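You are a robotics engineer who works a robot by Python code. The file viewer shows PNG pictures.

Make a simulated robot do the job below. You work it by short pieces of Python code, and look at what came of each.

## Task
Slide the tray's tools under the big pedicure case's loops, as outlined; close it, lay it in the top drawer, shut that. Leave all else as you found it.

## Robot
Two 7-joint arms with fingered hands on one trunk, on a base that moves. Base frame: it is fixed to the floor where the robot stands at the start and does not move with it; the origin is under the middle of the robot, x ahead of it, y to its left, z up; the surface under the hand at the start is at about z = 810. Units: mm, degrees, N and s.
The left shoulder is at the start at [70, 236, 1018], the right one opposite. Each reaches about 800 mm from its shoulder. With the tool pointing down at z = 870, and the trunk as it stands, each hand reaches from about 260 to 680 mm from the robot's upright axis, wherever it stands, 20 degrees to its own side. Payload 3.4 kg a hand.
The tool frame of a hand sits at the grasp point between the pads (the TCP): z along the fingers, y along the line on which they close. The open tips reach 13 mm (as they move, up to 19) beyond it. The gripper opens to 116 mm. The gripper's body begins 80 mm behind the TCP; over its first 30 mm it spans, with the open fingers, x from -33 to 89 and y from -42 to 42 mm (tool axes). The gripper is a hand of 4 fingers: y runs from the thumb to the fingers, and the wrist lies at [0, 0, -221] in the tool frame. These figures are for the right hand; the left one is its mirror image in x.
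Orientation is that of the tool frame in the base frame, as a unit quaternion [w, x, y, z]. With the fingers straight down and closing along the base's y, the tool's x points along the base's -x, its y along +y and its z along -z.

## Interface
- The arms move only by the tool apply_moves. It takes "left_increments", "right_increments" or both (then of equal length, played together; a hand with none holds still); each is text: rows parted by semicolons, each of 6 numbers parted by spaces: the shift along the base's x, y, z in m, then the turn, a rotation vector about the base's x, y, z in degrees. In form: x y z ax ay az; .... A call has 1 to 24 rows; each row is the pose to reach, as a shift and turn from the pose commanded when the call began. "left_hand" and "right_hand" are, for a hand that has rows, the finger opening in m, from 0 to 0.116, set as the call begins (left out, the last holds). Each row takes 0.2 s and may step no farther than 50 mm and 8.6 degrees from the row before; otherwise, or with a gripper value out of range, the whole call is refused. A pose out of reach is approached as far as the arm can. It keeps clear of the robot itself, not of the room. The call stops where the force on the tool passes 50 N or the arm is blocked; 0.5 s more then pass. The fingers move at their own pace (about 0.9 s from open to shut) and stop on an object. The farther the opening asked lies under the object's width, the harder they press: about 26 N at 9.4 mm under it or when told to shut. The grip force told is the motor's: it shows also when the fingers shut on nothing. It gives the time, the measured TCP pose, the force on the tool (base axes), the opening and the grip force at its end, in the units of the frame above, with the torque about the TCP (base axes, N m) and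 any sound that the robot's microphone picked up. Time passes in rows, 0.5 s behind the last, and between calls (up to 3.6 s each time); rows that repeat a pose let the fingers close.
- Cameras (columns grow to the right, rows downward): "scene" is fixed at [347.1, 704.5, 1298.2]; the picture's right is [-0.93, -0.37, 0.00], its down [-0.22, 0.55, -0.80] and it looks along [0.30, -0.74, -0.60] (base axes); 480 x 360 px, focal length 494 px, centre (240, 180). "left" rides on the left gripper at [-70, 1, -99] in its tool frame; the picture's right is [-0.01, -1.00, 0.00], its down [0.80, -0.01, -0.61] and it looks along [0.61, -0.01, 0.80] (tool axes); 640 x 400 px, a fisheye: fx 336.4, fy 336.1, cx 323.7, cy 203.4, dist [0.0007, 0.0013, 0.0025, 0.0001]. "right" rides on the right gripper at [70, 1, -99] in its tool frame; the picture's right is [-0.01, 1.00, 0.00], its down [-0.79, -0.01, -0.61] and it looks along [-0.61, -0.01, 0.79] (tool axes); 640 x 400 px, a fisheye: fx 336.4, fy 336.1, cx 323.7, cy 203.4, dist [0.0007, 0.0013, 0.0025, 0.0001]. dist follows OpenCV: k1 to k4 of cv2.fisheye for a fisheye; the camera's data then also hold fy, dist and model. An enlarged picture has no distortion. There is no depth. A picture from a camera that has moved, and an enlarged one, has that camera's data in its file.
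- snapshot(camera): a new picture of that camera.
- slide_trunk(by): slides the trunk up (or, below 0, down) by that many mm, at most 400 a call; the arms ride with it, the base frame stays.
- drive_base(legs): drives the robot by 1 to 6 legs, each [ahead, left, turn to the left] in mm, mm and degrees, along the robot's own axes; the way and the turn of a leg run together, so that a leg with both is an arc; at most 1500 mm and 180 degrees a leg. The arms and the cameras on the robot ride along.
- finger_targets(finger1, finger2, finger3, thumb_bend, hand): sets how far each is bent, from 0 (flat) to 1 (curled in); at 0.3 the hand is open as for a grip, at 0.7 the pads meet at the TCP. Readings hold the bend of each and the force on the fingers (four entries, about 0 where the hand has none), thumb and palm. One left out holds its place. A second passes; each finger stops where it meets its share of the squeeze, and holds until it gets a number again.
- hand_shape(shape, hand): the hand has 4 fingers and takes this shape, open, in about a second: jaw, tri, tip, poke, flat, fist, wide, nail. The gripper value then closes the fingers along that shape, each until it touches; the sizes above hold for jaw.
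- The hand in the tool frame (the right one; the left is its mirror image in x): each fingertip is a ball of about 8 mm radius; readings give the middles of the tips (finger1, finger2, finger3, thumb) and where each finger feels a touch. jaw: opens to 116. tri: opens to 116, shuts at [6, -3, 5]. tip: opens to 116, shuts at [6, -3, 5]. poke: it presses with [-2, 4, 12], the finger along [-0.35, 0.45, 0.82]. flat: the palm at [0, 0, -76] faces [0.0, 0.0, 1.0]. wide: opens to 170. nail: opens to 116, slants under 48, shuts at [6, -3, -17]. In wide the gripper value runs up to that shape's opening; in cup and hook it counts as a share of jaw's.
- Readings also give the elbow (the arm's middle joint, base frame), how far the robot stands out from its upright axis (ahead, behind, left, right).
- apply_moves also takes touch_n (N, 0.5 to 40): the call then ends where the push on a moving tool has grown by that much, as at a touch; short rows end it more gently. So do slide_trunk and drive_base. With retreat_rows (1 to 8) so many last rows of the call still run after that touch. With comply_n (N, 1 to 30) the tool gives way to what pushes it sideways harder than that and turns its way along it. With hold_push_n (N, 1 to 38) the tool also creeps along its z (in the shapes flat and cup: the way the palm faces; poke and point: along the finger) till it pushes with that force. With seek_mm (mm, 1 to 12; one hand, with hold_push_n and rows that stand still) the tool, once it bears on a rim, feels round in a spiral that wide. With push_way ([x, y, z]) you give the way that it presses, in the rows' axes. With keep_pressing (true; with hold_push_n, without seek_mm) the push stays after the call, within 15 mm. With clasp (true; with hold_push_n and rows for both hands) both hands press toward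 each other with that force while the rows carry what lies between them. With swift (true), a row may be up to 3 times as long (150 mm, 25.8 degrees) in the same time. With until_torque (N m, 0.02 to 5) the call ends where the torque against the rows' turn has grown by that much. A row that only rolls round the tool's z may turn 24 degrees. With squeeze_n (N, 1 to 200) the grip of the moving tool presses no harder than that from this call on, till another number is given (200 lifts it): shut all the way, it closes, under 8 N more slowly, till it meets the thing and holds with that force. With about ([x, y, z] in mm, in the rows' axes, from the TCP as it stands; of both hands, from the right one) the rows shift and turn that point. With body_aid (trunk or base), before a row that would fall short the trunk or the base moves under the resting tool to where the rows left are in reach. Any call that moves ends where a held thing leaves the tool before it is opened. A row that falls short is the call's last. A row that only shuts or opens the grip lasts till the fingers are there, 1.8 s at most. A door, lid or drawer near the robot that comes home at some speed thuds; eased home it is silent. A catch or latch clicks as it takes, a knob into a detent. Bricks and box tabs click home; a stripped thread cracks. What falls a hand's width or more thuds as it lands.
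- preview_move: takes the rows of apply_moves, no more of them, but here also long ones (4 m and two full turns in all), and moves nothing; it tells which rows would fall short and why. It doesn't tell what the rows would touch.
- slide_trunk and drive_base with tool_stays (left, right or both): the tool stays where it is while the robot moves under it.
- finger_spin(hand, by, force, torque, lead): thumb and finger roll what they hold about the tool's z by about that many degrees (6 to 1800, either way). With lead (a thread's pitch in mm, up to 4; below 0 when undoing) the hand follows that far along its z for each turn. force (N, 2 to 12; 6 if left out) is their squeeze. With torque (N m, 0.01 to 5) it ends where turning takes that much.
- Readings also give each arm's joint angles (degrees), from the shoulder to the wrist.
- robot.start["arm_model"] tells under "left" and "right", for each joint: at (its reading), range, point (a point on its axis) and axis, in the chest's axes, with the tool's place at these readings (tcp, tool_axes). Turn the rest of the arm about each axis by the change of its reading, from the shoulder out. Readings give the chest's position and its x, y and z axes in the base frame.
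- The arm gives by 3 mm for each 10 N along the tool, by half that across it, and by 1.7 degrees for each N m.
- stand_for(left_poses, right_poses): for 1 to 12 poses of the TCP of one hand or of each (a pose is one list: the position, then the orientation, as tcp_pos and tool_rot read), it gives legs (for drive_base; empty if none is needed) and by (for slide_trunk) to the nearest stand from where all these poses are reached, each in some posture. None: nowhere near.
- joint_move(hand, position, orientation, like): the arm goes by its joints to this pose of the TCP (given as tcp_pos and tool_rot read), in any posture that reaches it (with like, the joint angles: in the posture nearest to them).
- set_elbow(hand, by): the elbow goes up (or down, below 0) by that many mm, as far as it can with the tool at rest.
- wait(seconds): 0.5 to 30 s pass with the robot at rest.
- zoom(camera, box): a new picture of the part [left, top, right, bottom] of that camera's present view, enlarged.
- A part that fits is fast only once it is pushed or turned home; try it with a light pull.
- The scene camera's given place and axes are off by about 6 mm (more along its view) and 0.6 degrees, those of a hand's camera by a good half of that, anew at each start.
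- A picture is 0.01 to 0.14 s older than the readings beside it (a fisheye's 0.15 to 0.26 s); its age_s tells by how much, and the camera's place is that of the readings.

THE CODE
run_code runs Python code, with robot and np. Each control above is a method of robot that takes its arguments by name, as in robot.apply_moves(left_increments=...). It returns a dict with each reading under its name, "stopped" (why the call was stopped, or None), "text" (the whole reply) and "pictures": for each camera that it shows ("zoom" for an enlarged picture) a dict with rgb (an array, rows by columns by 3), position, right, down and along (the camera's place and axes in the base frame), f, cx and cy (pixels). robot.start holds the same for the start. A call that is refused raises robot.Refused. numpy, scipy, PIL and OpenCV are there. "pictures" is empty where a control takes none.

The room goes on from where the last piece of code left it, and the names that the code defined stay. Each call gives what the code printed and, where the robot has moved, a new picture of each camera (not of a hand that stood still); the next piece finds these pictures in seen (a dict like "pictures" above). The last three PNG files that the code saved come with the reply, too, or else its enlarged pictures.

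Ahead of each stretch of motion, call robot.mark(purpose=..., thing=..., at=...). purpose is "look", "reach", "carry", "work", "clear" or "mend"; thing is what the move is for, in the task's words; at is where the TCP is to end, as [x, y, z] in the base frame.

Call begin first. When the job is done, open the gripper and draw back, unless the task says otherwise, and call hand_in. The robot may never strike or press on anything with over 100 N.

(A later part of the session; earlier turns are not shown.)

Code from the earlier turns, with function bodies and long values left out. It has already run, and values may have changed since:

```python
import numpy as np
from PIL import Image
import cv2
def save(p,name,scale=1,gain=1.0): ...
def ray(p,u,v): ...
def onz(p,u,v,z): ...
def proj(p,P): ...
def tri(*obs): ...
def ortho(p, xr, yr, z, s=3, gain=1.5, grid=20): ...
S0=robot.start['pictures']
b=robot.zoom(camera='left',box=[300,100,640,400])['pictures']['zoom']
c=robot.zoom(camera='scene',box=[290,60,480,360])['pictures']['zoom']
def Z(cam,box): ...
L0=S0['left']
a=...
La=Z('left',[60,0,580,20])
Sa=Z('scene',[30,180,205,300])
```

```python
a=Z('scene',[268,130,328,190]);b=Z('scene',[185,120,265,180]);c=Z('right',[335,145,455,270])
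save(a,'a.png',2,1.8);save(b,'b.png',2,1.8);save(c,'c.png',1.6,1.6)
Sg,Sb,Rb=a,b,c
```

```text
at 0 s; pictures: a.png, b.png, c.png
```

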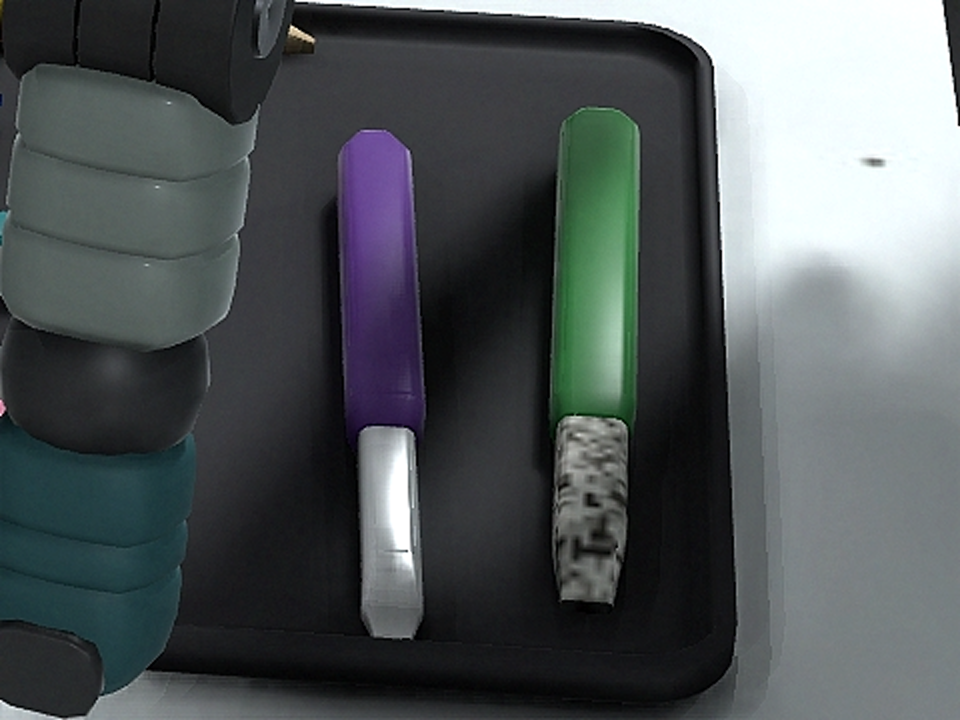

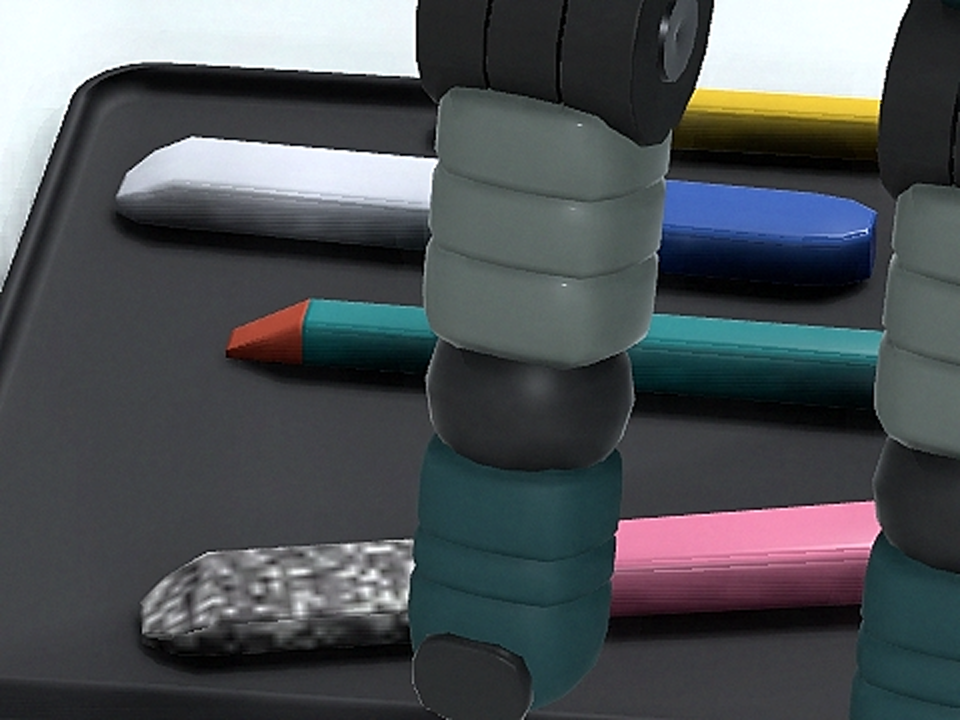

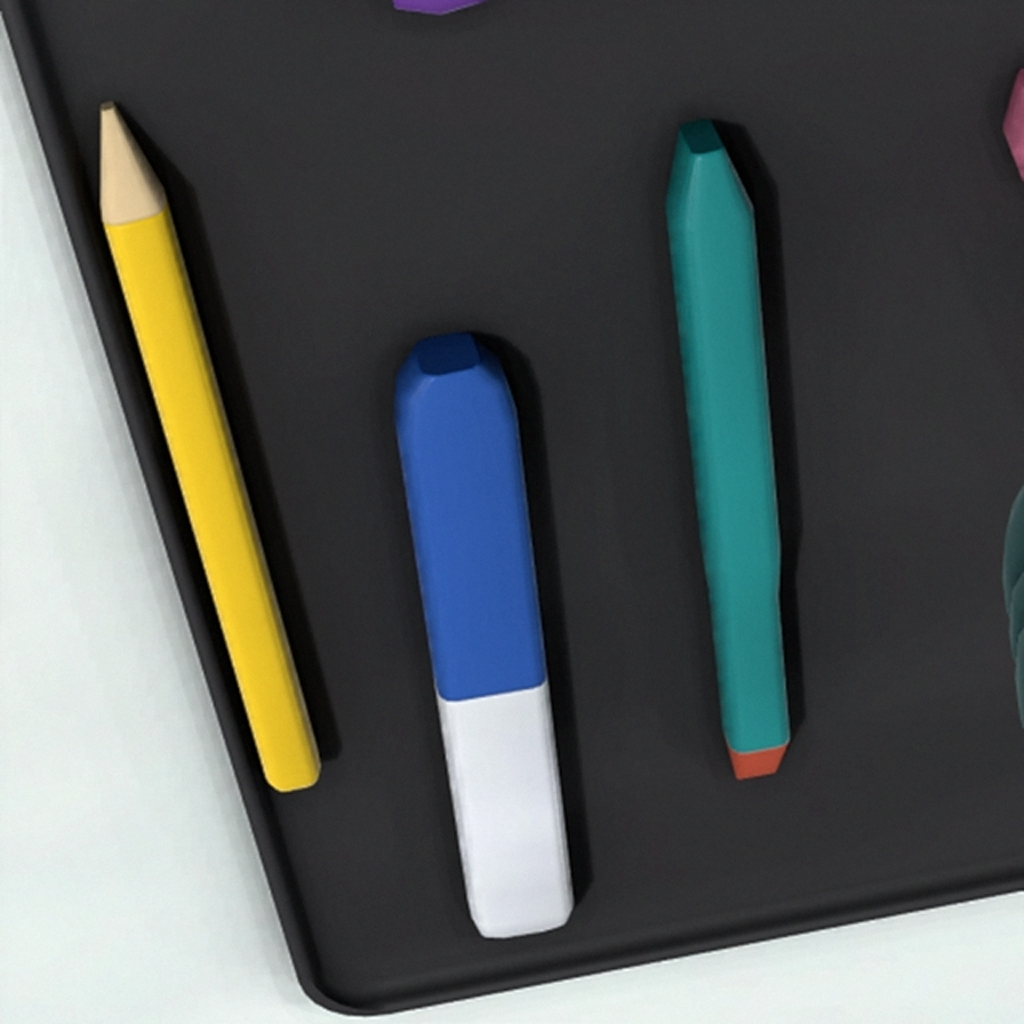

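```python
a=Z('scene',[105,235,185,295]);b=Z('right',[585,170,640,235]);c=Z('right',[355,70,505,150])
save(a,'a.png',2,1.8);save(b,'b.png',1.6,1.6);save(c,'c.png',1.6,1.6)
Sl,Rl,Rg=a,b,c
```

```text
at 0 s; pictures: a.png, b.png, c.png
```

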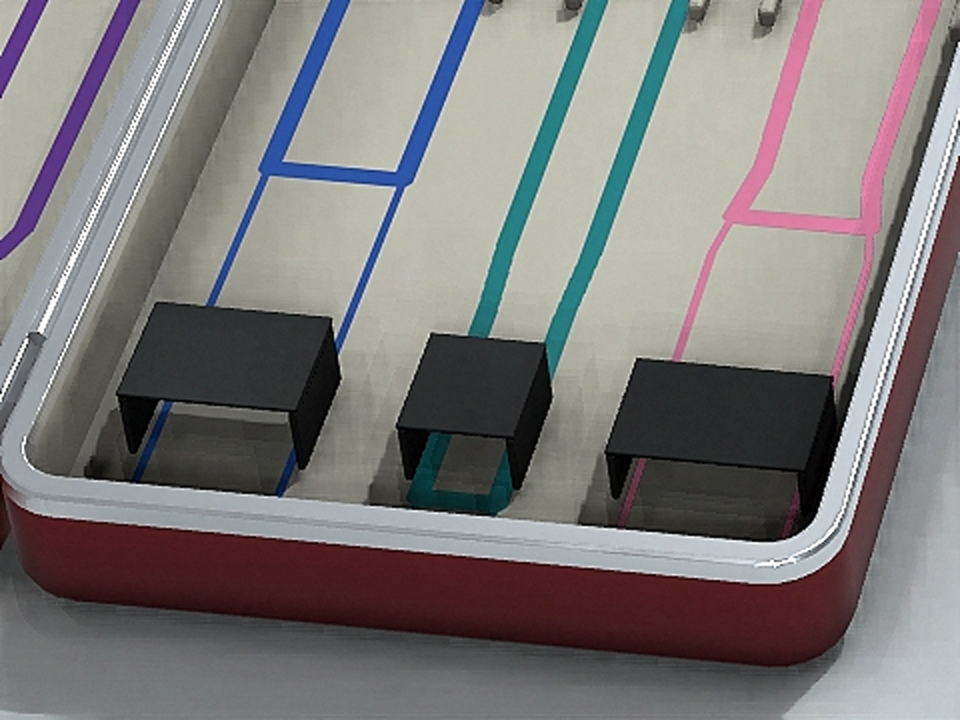

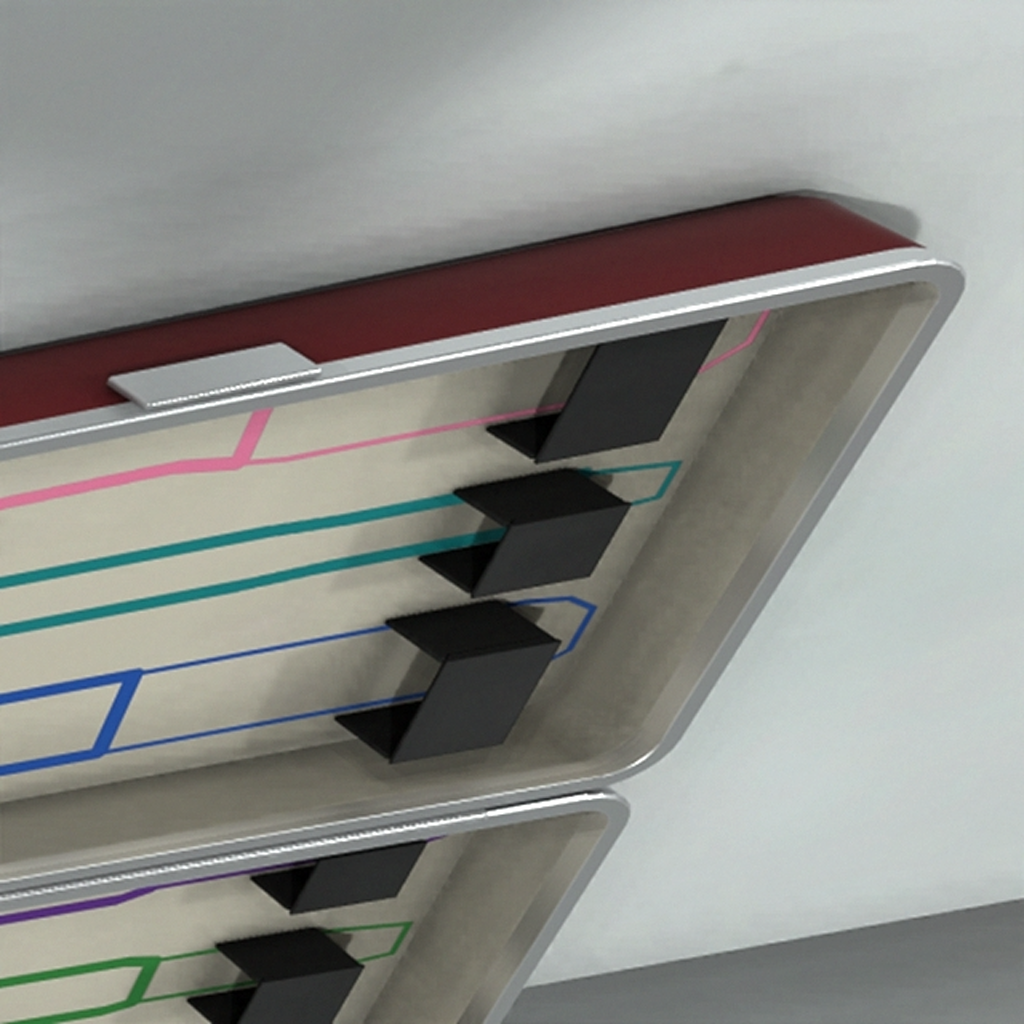

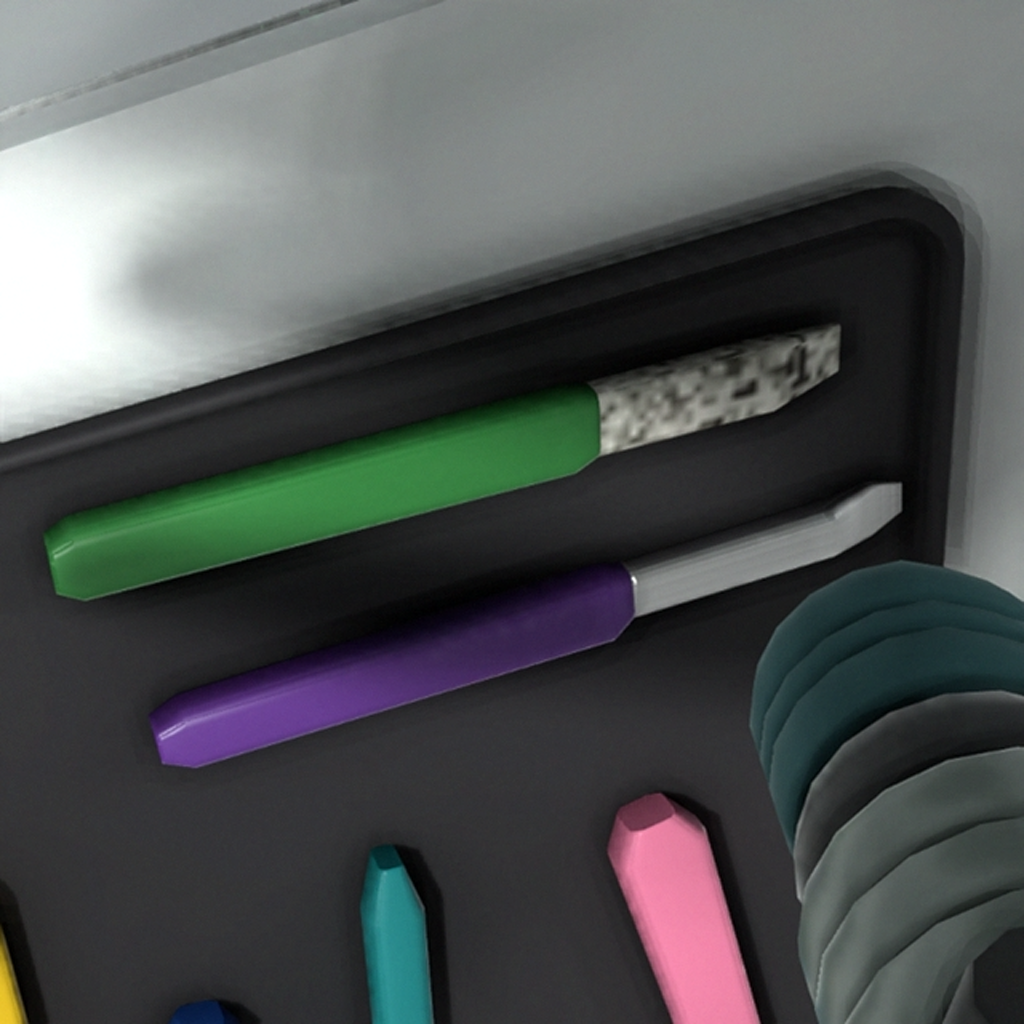

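```python
def height(p,bot,top,z0,sc=1):
    B=onz(p,bot[0]/sc,bot[1]/sc,z0);o,d=ray(p,top[0]/sc,top[1]/sc)
    t=((B-o)[:2]@d[:2])/(d[:2]@d[:2]);T=o+t*d
    return np.round(B,1),np.round(T,1),round(T[2]-z0,1)
np.set_printoptions(precision=2,suppress=True)
print('blue',height(Sl,(130,452),(119,394),813,2),height(Sl,(303,468),(295,411),813,2))
print('teal',height(Sl,(408,480),(398,428),813,2),height(Sl,(518,489),(512,437),813,2))
print('pink',height(Sl,(615,498),(607,453),813,2))
print('blueR',height(Rl,(386,623),(447,658),813,1.6),height(Rl,(335,721),(392,763),813,1.6))
print('tealR',height(Rl,(454,494),(512,523),813,1.6),height(Rl,(418,559),(475,596),813,1.6))
print('rim',height(Sl,(780,665),(780,570),810,2))
# triangulate
print('blue handle corner',tri((Sl,266/2,168/2),(Rl,104/1.6,747/1.6)),tri((Sl,406/2,180/2),(Rl,136/1.6,676/1.6)))
print('blue handle corner L',tri((La,472/1.6,126/1.6),(Rl,104/1.6,747/1.6)),tri((La,484/1.6,192/1.6),(Rl,136/1.6,676/1.6)))
print('blue handle corner LS',tri((La,472/1.6,126/1.6),(Sl,266/2,168/2)),tri((La,484/1.6,192/1.6),(Sl,406/2,180/2)))
print('green junction',tri((Sg,592/2,417/2),(Rg,597/1.6,420/1.6)), 'purple',tri((Sg,387/2,426/2),(Rg,632/1.6,592/1.6)))
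fl=Z('right',[100,0,640,10]);save(fl,'a.png',1.5,1.6)
Image.fromarray(ortho(fl,(-400,800),(-900,500),0,s=0.8,grid=100)).save('b.png')
Image.fromarray(ortho(fl,(-400,800),(-900,500),200,s=0.8,grid=100)).save('c.png')
```

```text
blue (array([664.5, 349.3, 813. ]), array([664.3, 349.1, 822.1]), np.float64(9.1)) (array([645.7, 344.3, 813. ]), array([645.4, 344.1, 821.9]), np.float64(8.9))
teal (array([634.1, 341.5, 813. ]), array([634.2, 341.6, 821.2]), np.float64(8.2)) (array([622.3, 338.2, 813. ]), array([622.1, 338.1, 821.1]), np.float64(8.1))
pink (array([611.9, 335.4, 813. ]), array([612. , 335.5, 820.1]), np.float64(7.1))
blueR (array([636.9, 321.5, 813. ]), array([636.3, 321.9, 821.4]), np.float64(8.4)) (array([655.2, 326.4, 813. ]), array([655.1, 326.5, 822. ]), np.float64(9.0))
tealR (array([614.4, 315.5, 813. ]), array([613.7, 315.9, 820.4]), np.float64(7.4)) (array([625.6, 318.3, 813. ]), array([625.4, 318.3, 821.3]), np.float64(8.3))
rim (array([585.6, 347.3, 810. ]), array([584.6, 346.6, 824.6]), np.float64(14.6))
blue handle corner (array([670.81, 305.77, 808.9 ]), [5.2, 5.2]) (array([655.63, 301.03, 809.08]), [4.4, 4.4])
blue handle corner L (array([673.69, 313.09, 800.78]), [2.1, 2.1]) (array([658.21, 308.53, 801.21]), [1.4, 1.4])
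blue handle corner LS (array([669.29, 311.32, 819.39]), [0.6, 0.6]) (array([653.73, 307.18, 819.55]), [0.4, 0.4])
green junction (array([492.23,  22.09, 815.59]), [4.6, 4.6]) purple (array([519.  ,  34.28, 814.77]), [4.4, 4.4])
at 0 s; pictures: a.png, b.png, c.png
```

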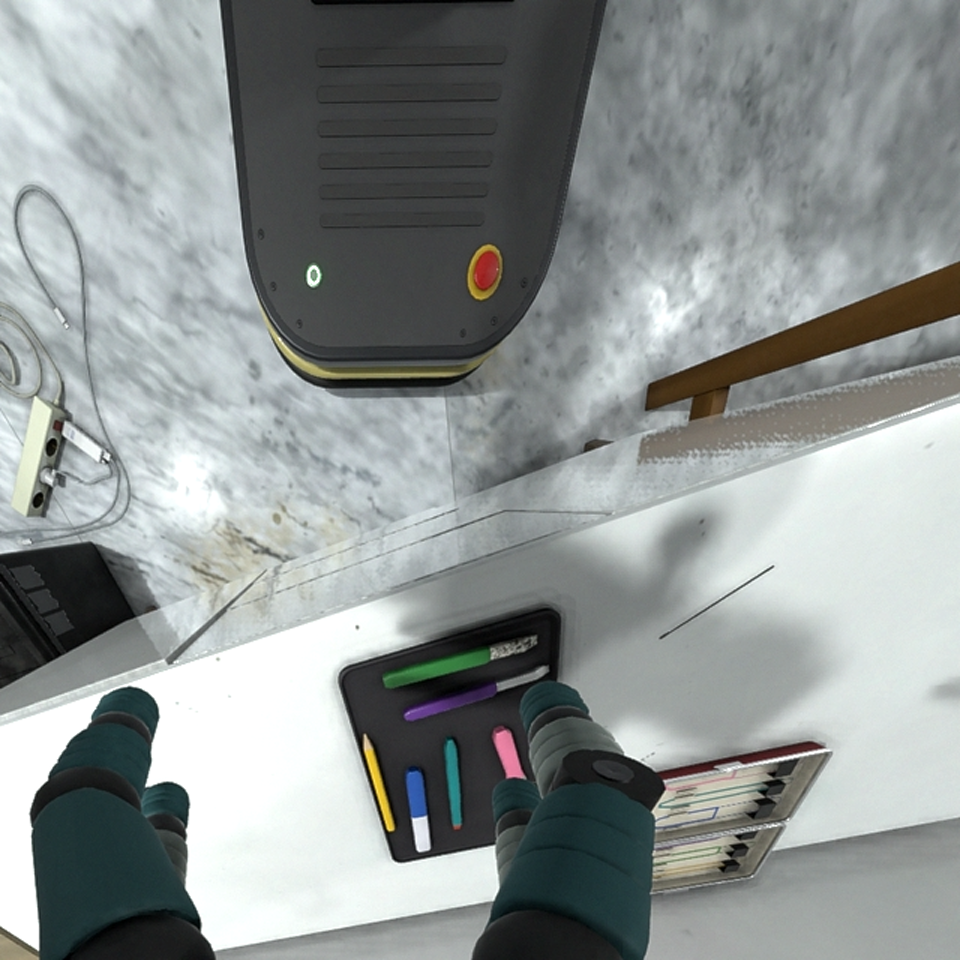

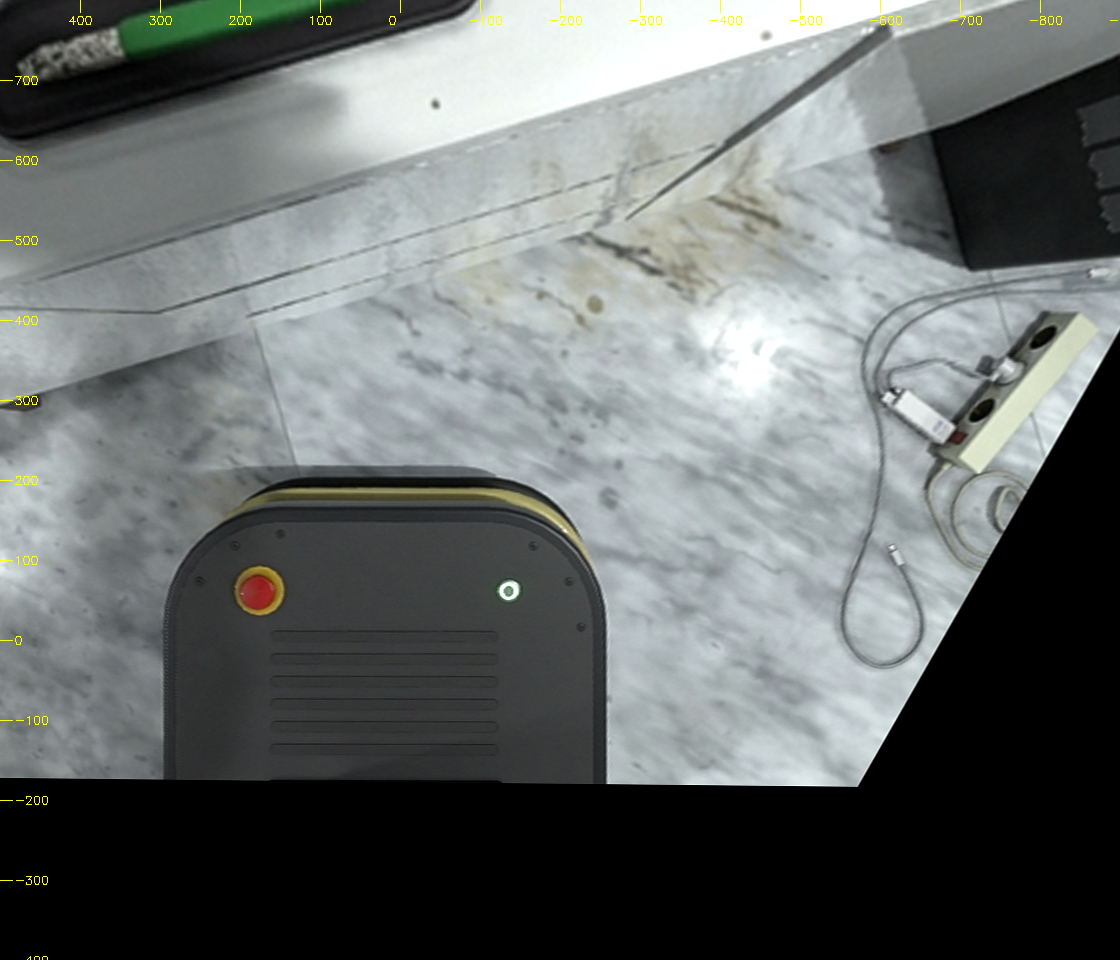

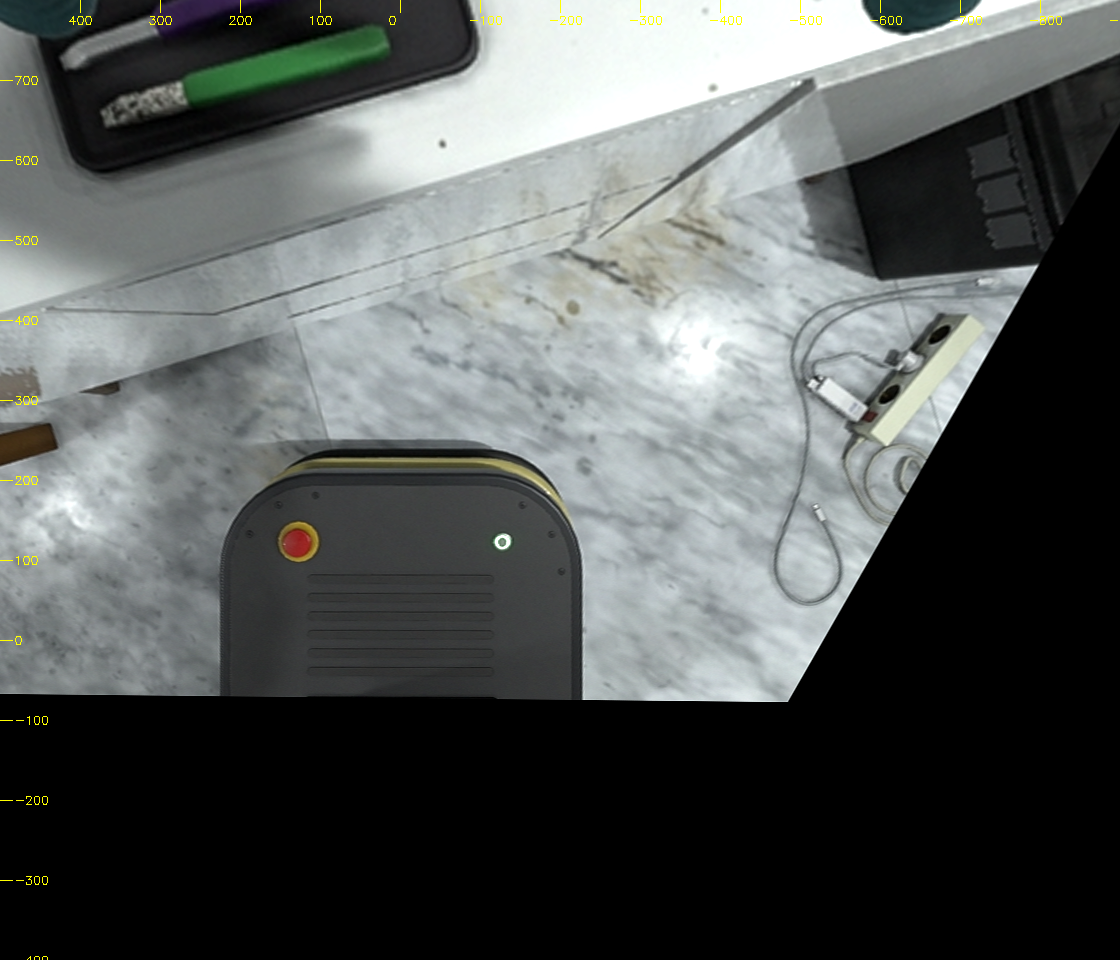

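```python
from scipy.spatial.transform import Rotation as Rot, Slerp
TH=np.radians(14.5)
U=np.array([np.cos(TH),np.sin(TH),0]);V=np.array([-np.sin(TH),np.cos(TH),0]);W=np.array([0,0,1.])
M=np.stack([U,V,W],1)
def T2B(p): return np.asarray(p,float)@M.T
def B2T(p): return np.asarray(p,float)@M
def orthoT(p,ur,vr,z,s=3,gain=1.5,grid=20):
    us=np.arange(ur[1],ur[0],-1/s);vs=np.arange(vr[1],vr[0],-1/s)
    Vv,Uu=np.meshgrid(vs,us)
    P=T2B(np.stack([Uu,Vv,np.full_like(Uu,z)],-1))
    uv=proj(p,P).astype(np.float32)
    im=cv2.remap(p['rgb'],uv[...,0]-0.5,uv[...,1]-0.5,cv2.INTER_CUBIC)
    im[((P-p['position'])@p['along'])<-1e9]=0
    im=np.clip(im.astype(float)*gain,0,255).astype(np.uint8).copy()
    if grid:
        for x in range(int(np.ceil(ur[0]/grid))*grid,int(ur[1]),grid):
            r=int(round((ur[1]-x)*s));cv2.line(im,(0,r),(12,r),(255,255,0),1);cv2.putText(im,str(x),(14,r+4),0,0.4,(255,255,0),1)
        for y in range(int(np.ceil(vr[0]/grid))*grid,int(vr[1]),grid):
            c=int(round((vr[1]-y)*s));cv2.line(im,(c,0),(c,12),(255,255,0),1);cv2.putText(im,str(y),(c-12,24),0,0.4,(255,255,0),1)
    return im
def sv(im,n): Image.fromarray(im).save(n)
for nm,a,b in [('blue',(700,182),(700,279)),('teal',(700,317),(700,398)),('pink',(700,515),(700,614)),('yellow',(750,92),(750,152))]:
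    P=onz(Sb,a[0]/2,a[1]/2,818);d=np.linalg.norm(P-Sb['position']);el=np.degrees(np.arcsin((Sb['position'][2]-818)/d))
    o,d1=ray(Sb,a[0]/2,a[1]/2);o,d2=ray(Sb,b[0]/2,b[1]/2)
    print(nm,round(d*np.arccos(d1@d2),1),round(el,1))
Rt=Z('right',[310,50,530,280])
sv(orthoT(Rt,(440,730),(-240,-30),818,s=3.5),'a.png')
sv(orthoT(Sa,(630,870),(-10,210),813,s=4),'b.png')
sv(orthoT(La,(380,780),(-120,440),813,s=2),'c.png')
```

```text
blue 14.9 31.5
teal 12.1 32.8
pink 14.1 34.7
yellow 9.4 30.6
at 0 s; pictures: a.png, b.png, c.png
```

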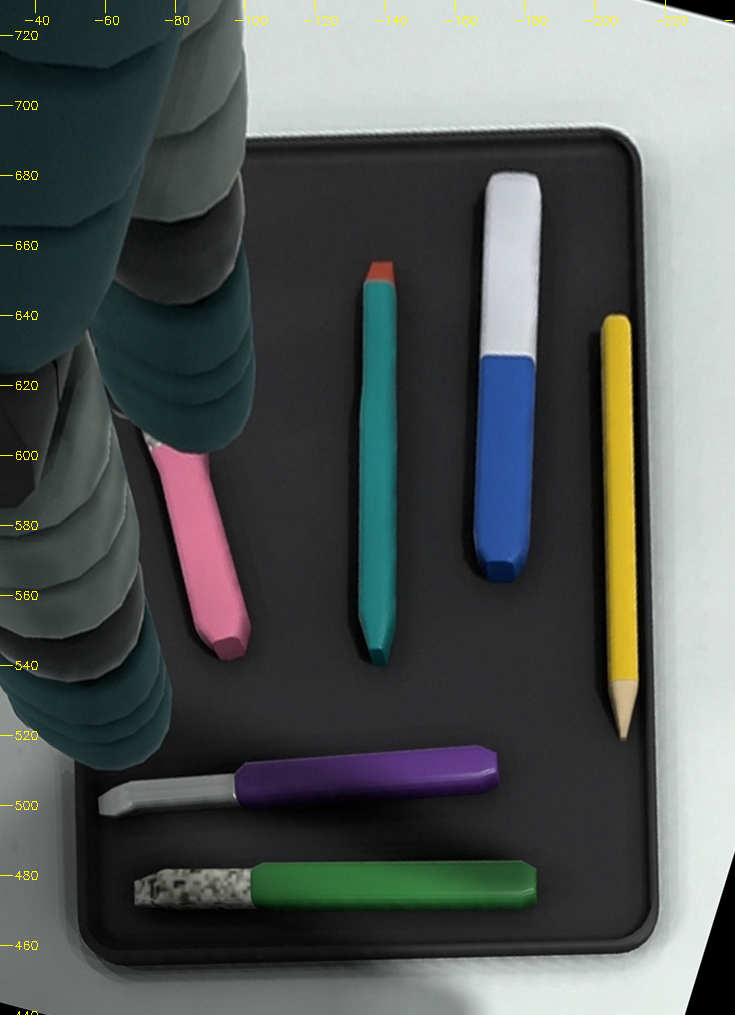

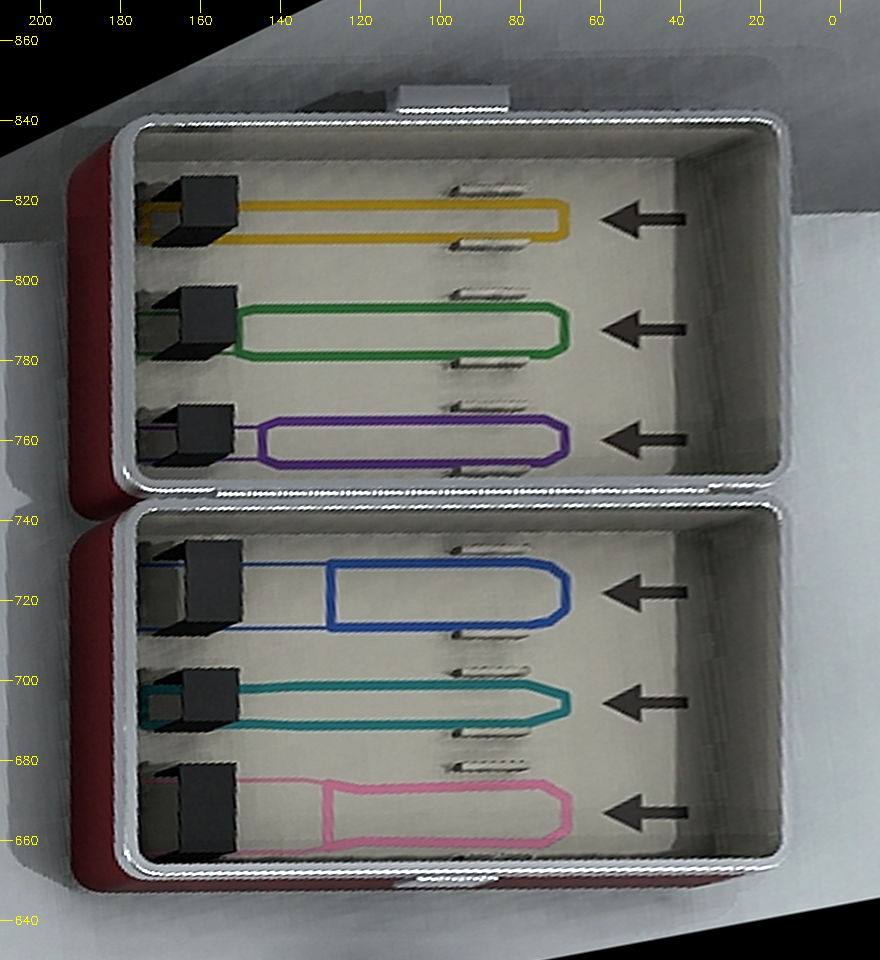

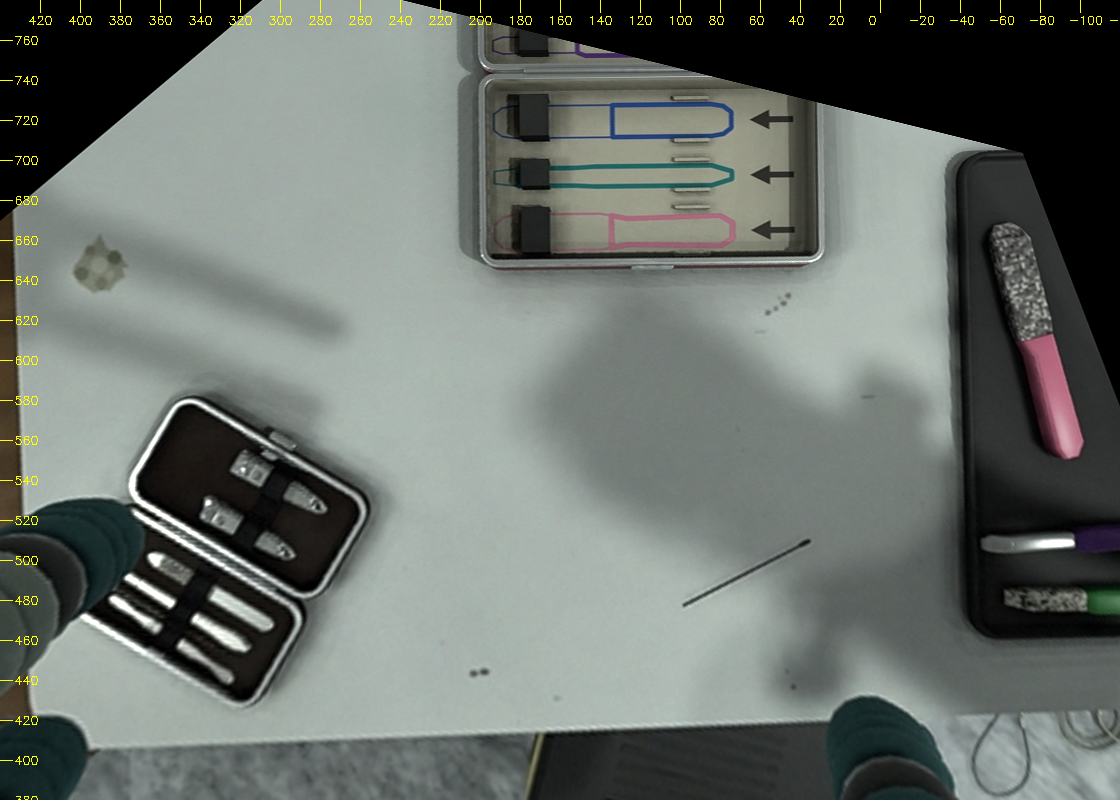

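```python
R0=np.array([[-1,0,0],[0,1,0],[0,0,-1.]])
def ori(yaw,lean=0,roll=0):
    return Rot.from_euler('z',np.degrees(TH)+yaw,degrees=True)*Rot.from_matrix(R0)*Rot.from_euler('y',-lean,degrees=True)*Rot.from_euler('x',roll,degrees=True)
def q2R(q): return Rot.from_quat([q[1],q[2],q[3],q[0]])
def R2q(R): q=R.as_quat(); return [float(q[3]),float(q[0]),float(q[1]),float(q[2])]
last=robot.start
def pose(h,r=None):
    r=r or last
    return np.array(r[h+'_tcp_pos'],float),q2R(r[h+'_tool_rot'])
def show(r=None,hands=('left','right'),more=False):
    r=r or last
    print('t',r['t'],'stopped',r['stopped'])
    for h in hands:
        p,R=pose(h,r);E=(Rot.from_euler('z',-TH)*R*Rot.from_matrix(R0).inv()).as_euler('ZYX',degrees=True)
        print(h,'T',B2T(p).round(1),'ypr',E.round(1),'F_T',B2T(r[h+'_force']).round(1),'gap',r[h+'_finger_gap'],'grip',r[h+'_grip_force'],'ff',r[h+'_finger forces'])
        if more: print('   tips',r[h+'_fingertips'],'j',r[h+'_joint angles'],'elbow',B2T(r[h+'_elbow']).round(0),'tq',r[h+'_wrist_torque'])
    for l in r['text'].split('\n'):
        if not (l.startswith('left_') or l.startswith('right_') or l.startswith('t:') or l.startswith('chest') or l.startswith('trunk tr') or l.startswith('stands') or l.startswith('robot x')): print('  |',l)
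def path(p0,Ra,wps,n=None,step=35,ang=7,smooth=True):
    # wps: list of (pos_base, Rot); rounded polyline with ease in/out
    P=[p0]+[np.asarray(w[0],float) for w in wps];Rs=[Ra]+[w[1] for w in wps]
    L=[max(np.linalg.norm(P[i+1]-P[i])/step,np.degrees((Rs[i+1]*Rs[i].inv()).magnitude())/ang,1e-3) for i in range(len(wps))]
    S=np.r_[0,np.cumsum(L)];sl=Slerp(S,Rot.concatenate(Rs));P=np.array(P)
    if n is None: n=max(2,int(np.ceil(S[-1]+(1.5 if smooth else 0))))
    w=np.ones(n)
    if smooth and n>=4: w[0]=w[-1]=0.4;w[1]=w[-2]=0.85
    s=np.clip(np.cumsum(w)/w.sum()*S[-1],0,S[-1])
    return [(np.array([np.interp(x,S,P[:,k]) for k in range(3)]),sl(x)) for x in s]
def rows(p0,Ra,ps):
    return '; '.join(' '.join('%.5f'%x for x in np.r_[(p-p0)/1000,np.degrees((R*Ra.inv()).as_rotvec())]) for p,R in ps)
LOG=[]
def upd(r):
    global last
    last=r;LOG.append(r);return r
def go(left=None,right=None,n=None,step=35,ang=7,preview=False,hold=0,smooth=True,**kw):
    W_={h:[(T2B(w[0]),w[1]) for w in x] for h,x in (('left',left),('right',right)) if x is not None}
    if n is None: n=max(len(path(*pose(h),W_[h],None,step,ang,smooth)) for h in W_)
    a={}
    for h in W_:
        ps=path(*pose(h),W_[h],n,step,ang,smooth);ps+= [ps[-1]]*hold
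        a[h+'_increments']=rows(*pose(h),ps)
    if preview:
        r=robot.preview_move(**a);print(n,r['text']);return r
    return upd(robot.apply_moves(**a,**kw))
def rel(h,d,n=2,hold=0,rot=None,**kw):
    d=T2B(d);rv=np.zeros(3) if rot is None else T2B(rot)
    rr=[np.r_[d*(i+1)/n/1000,rv*(i+1)/n] for i in range(n)];rr+=[rr[-1]]*hold
    return upd(robot.apply_moves(**{h+'_increments':'; '.join(' '.join('%.5f'%x for x in r) for r in rr)},**kw))
def mark(p,t,atT): robot.mark(purpose=p,thing=t,at=[round(float(x),1) for x in T2B(atT)])
sv(orthoT(Z('left',[385,45,465,110]),(460,530),(20,120),810,s=8),'a.png')
robot.mark(purpose='reach',thing='big pedicure case',at=[488,464,1031])
upd(robot.drive_base(legs=[[106,54,14.4]]));show(more=True);print(last['robot x, y, heading'],last['stands out'])
```

```text
t 1.9 stopped None
left T [ 587.3  328.7 1033.2] ypr [-0.   0.1 -0.1] F_T [-0.  -0.5  0.3] gap 115.7 grip 0.1 ff [0.0, 0.1, 0.0, 0.0, 0.0, 0.0]
   tips [[-19.3, 66.0, 5.7], [18.2, 66.5, 5.3], [19.0, -64.8, 4.8], [-18.1, -65.7, 5.5]] j [119.8, 50.4, -89.3, 83.2, -72.7, 115.3, -53.1] elbow [ 350.  469. 1114.] tq [0.01, 0.01, 0.01]
right T [ 579.4  -52.3 1001.6] ypr [ 0.1  0.1 -0.1] F_T [0.3 0.7 0. ] gap 116.2 grip 0.0 ff [0.0, 0.0, 0.0, 0.0, 0.0, 0.1]
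   tips [[18.6, 65.3, 4.9], [-18.9, 65.7, 4.1], [-18.6, -65.7, 4.9], [18.6, -65.6, 5.1]] j [103.7, 24.5, -71.2, 83.9, -79.2, 115.2, 153.8] elbow [ 434. -286. 1091.] tq [0.02, -0.03, -0.02]
[99.0, 66.1, 14.5] [572.0, 263.0, 493.0, 397.0]
at 2 s; pictures: scene, right, left, a.png
```

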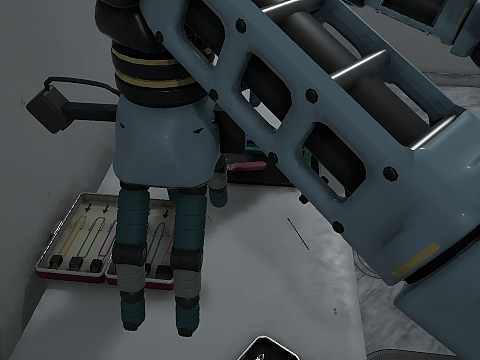

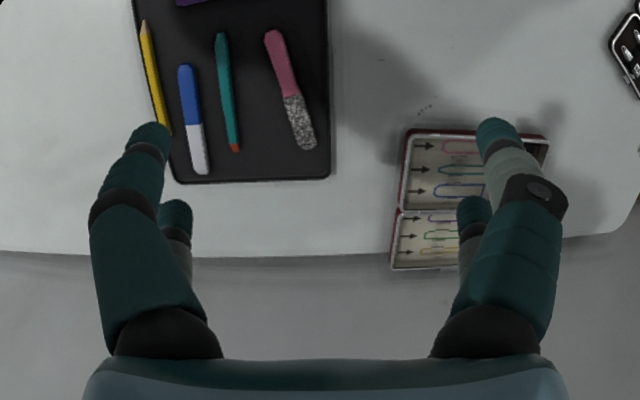

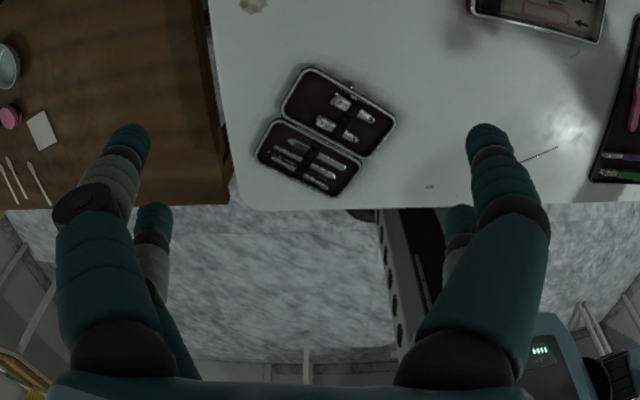

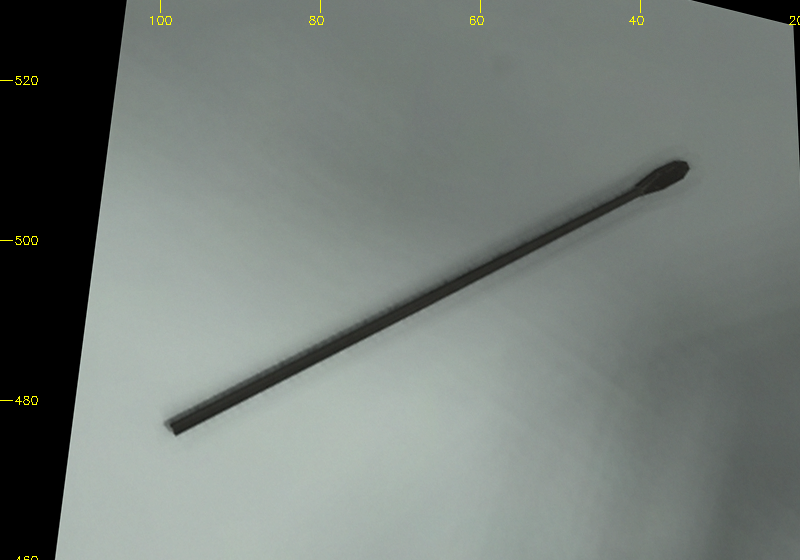

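```python
R1=Z('right',[130,0,350,200]);R1c=Z('right',[380,100,560,280]);L1c=Z('left',[440,0,640,60])
sv(orthoT(R1,(440,730),(-240,-30),818,s=3.5),'a.png')
sv(orthoT(R1c,(630,870),(-10,210),813,s=4),'b.png')
sv(orthoT(L1c,(600,840),(-10,210),813,s=4),'c.png')
for tgt in [(700,40,835),(672,75,820),(655,40,835)]:
    p,R=pose('right');print(tgt,robot.preview_move(right_increments=rows(p,R,[(T2B(tgt),ori(90))]))['text'])
```

```text
(700, 40, 835) every row is in reach
right fingertips at the last pose, as now bent (base frame): [[609.0, 179.0, 829.0], [599.0, 216.0, 829.0], [727.0, 249.0, 829.0], [736.0, 212.0, 829.0]]
(672, 75, 820) every row is in reach
right fingertips at the last pose, as now bent (base frame): [[573.0, 206.0, 814.0], [563.0, 243.0, 814.0], [691.0, 275.0, 814.0], [701.0, 239.0, 814.0]]
(655, 40, 835) every row is in reach
right fingertips at the last pose, as now bent (base frame): [[565.0, 168.0, 829.0], [556.0, 204.0, 829.0], [683.0, 237.0, 829.0], [693.0, 200.0, 829.0]]
at 2 s; pictures: scene, a.png, b.png, c.png
```

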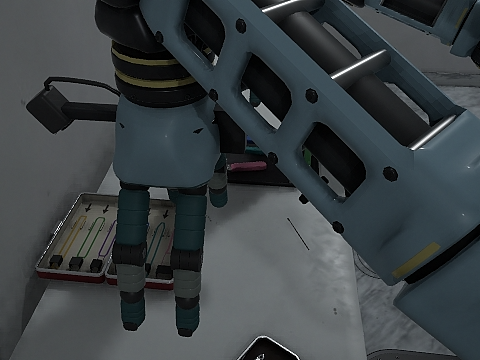

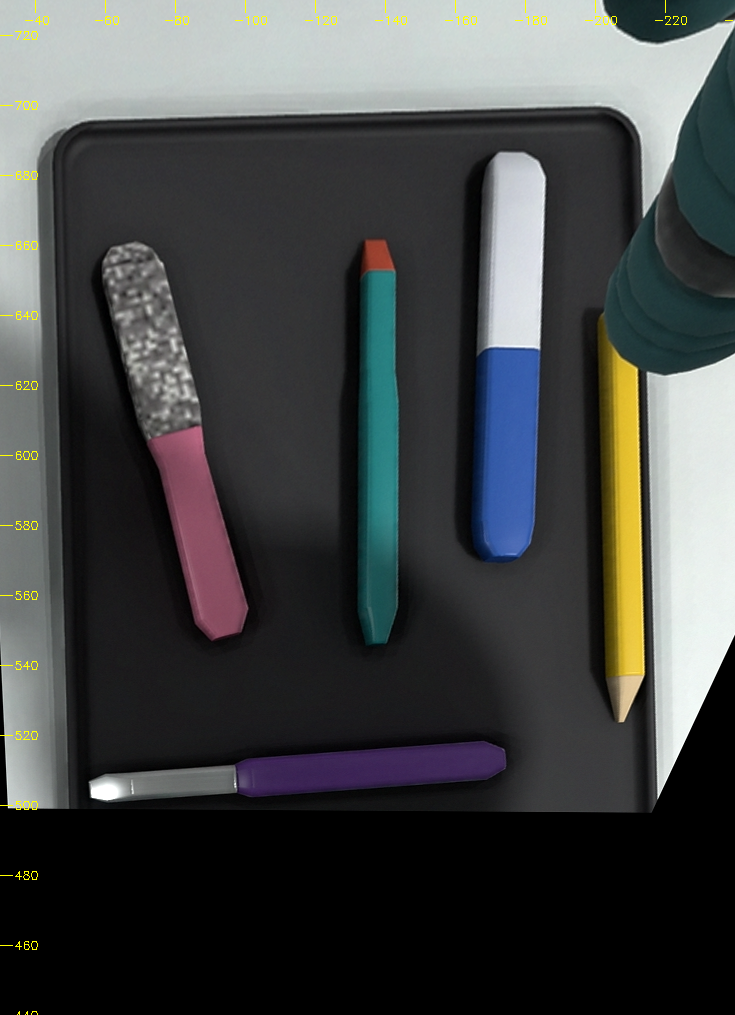

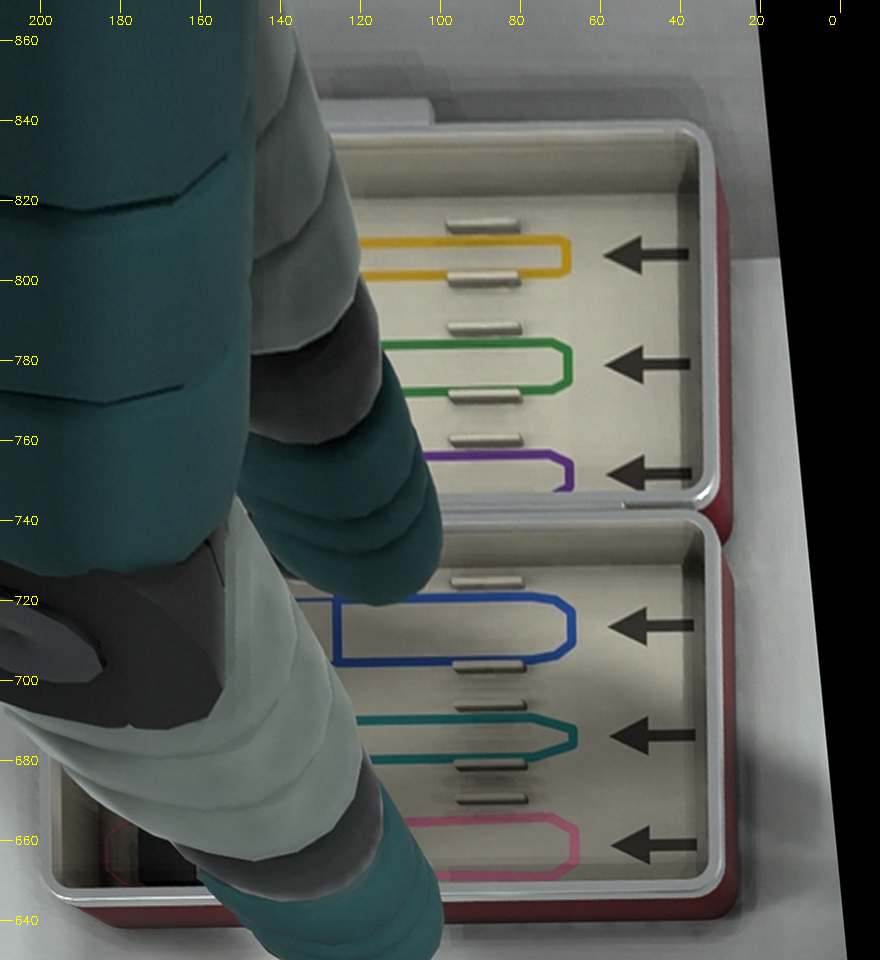

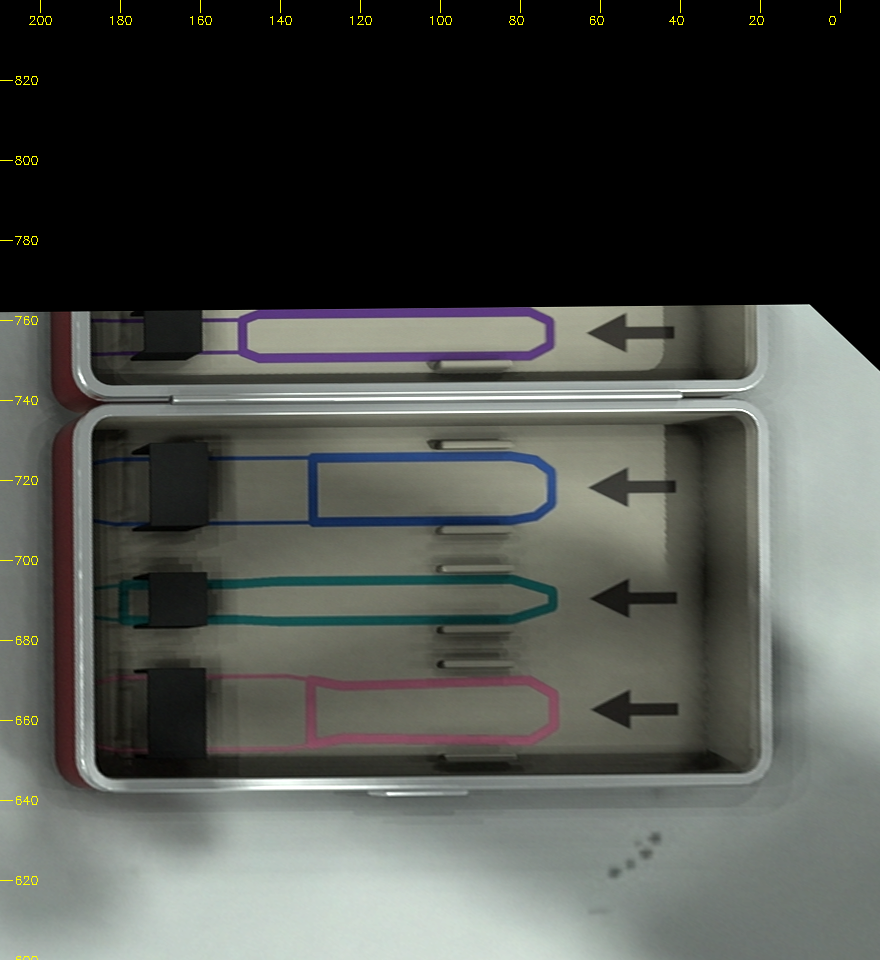

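```python
mark('reach','big pedicure case',(633,108,865))
upd(robot.hand_shape(shape='tip',hand='right'));show(hands=('right',),more=True)
Lw=[((625,150,915),ori(75)),((633,108,865),ori(90))];Rw=[((606,-137,890),ori(0))]
r=go(left=Lw,right=Rw,preview=True)
```

```text
t 2.8 stopped None
right T [ 580.4  -51.7 1000.9] ypr [ 0.1  0.1 -0.1] F_T [0.7 0.6 0. ] gap 116.2 grip 0.2 ff [0.0, 0.0, 0.0, 0.0, 0.1, 0.0]
   tips [[18.6, 65.3, 4.9], [-18.9, 65.7, 4.1], [-18.6, -65.7, 4.9], [18.6, -65.6, 5.1]] j [103.7, 24.5, -71.3, 83.8, -79.2, 115.2, 153.8] elbow [ 434. -286. 1091.] tq [0.0, -0.03, 0.04]
15 every row is in reach
left fingertips at the last pose, as now bent (base frame): [[516.0, 264.0, 861.0], [526.0, 227.0, 861.0], [653.0, 260.0, 861.0], [644.0, 297.0, 861.0]]
right fingertips at the last pose, as now bent (base frame): [[585.0, 77.0, 885.0], [622.0, 87.0, 885.0], [655.0, -41.0, 885.0], [618.0, -51.0, 885.0]]
at 3 s; pictures: scene
```

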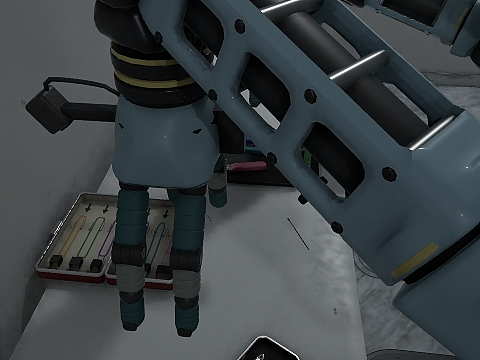

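```python
r=go(left=Lw,right=Rw,left_hand=0.040,right_hand=0.024);show(more=True)
```

```text
t 7.3 stopped None
left T [632.9 107.1 866.1] ypr [90.1 -0.1 -0.1] F_T [-0.4  0.  -0.5] gap 39.1 grip 0.1 ff [0.1, 0.0, 0.1, 0.1, 0.1, 0.1]
   tips [[-19.3, 27.5, 4.8], [18.6, 27.9, 4.8], [18.6, -28.1, 4.7], [-18.9, -28.0, 4.9]] j [111.9, 19.0, -108.2, 78.5, -67.8, 84.1, 55.0] elbow [ 433.  340. 1111.] tq [-0.03, -0.01, -0.01]
right T [ 604.  -138.   889.9] ypr [0.1 0.1 0. ] F_T [ 0.5 -0.1 -0.3] gap 23.1 grip 0.0 ff [0.1, 0.0, 0.0, 0.1, 0.0, 0.0]
   tips [[18.1, 20.5, 4.6], [-19.1, 19.8, 6.0], [-18.5, -20.9, 5.1], [19.1, -20.0, 4.5]] j [104.1, 42.3, -91.6, 94.4, -79.0, 97.1, 142.6] elbow [ 398. -360. 1070.] tq [-0.01, 0.03, -0.05]
  | left joints allow a turn about the tool's z of: [230.0, -130.0]
  | right joints allow a turn about the tool's z of: [30.0, -310.0]
at 7 s; pictures: scene, right, left
```

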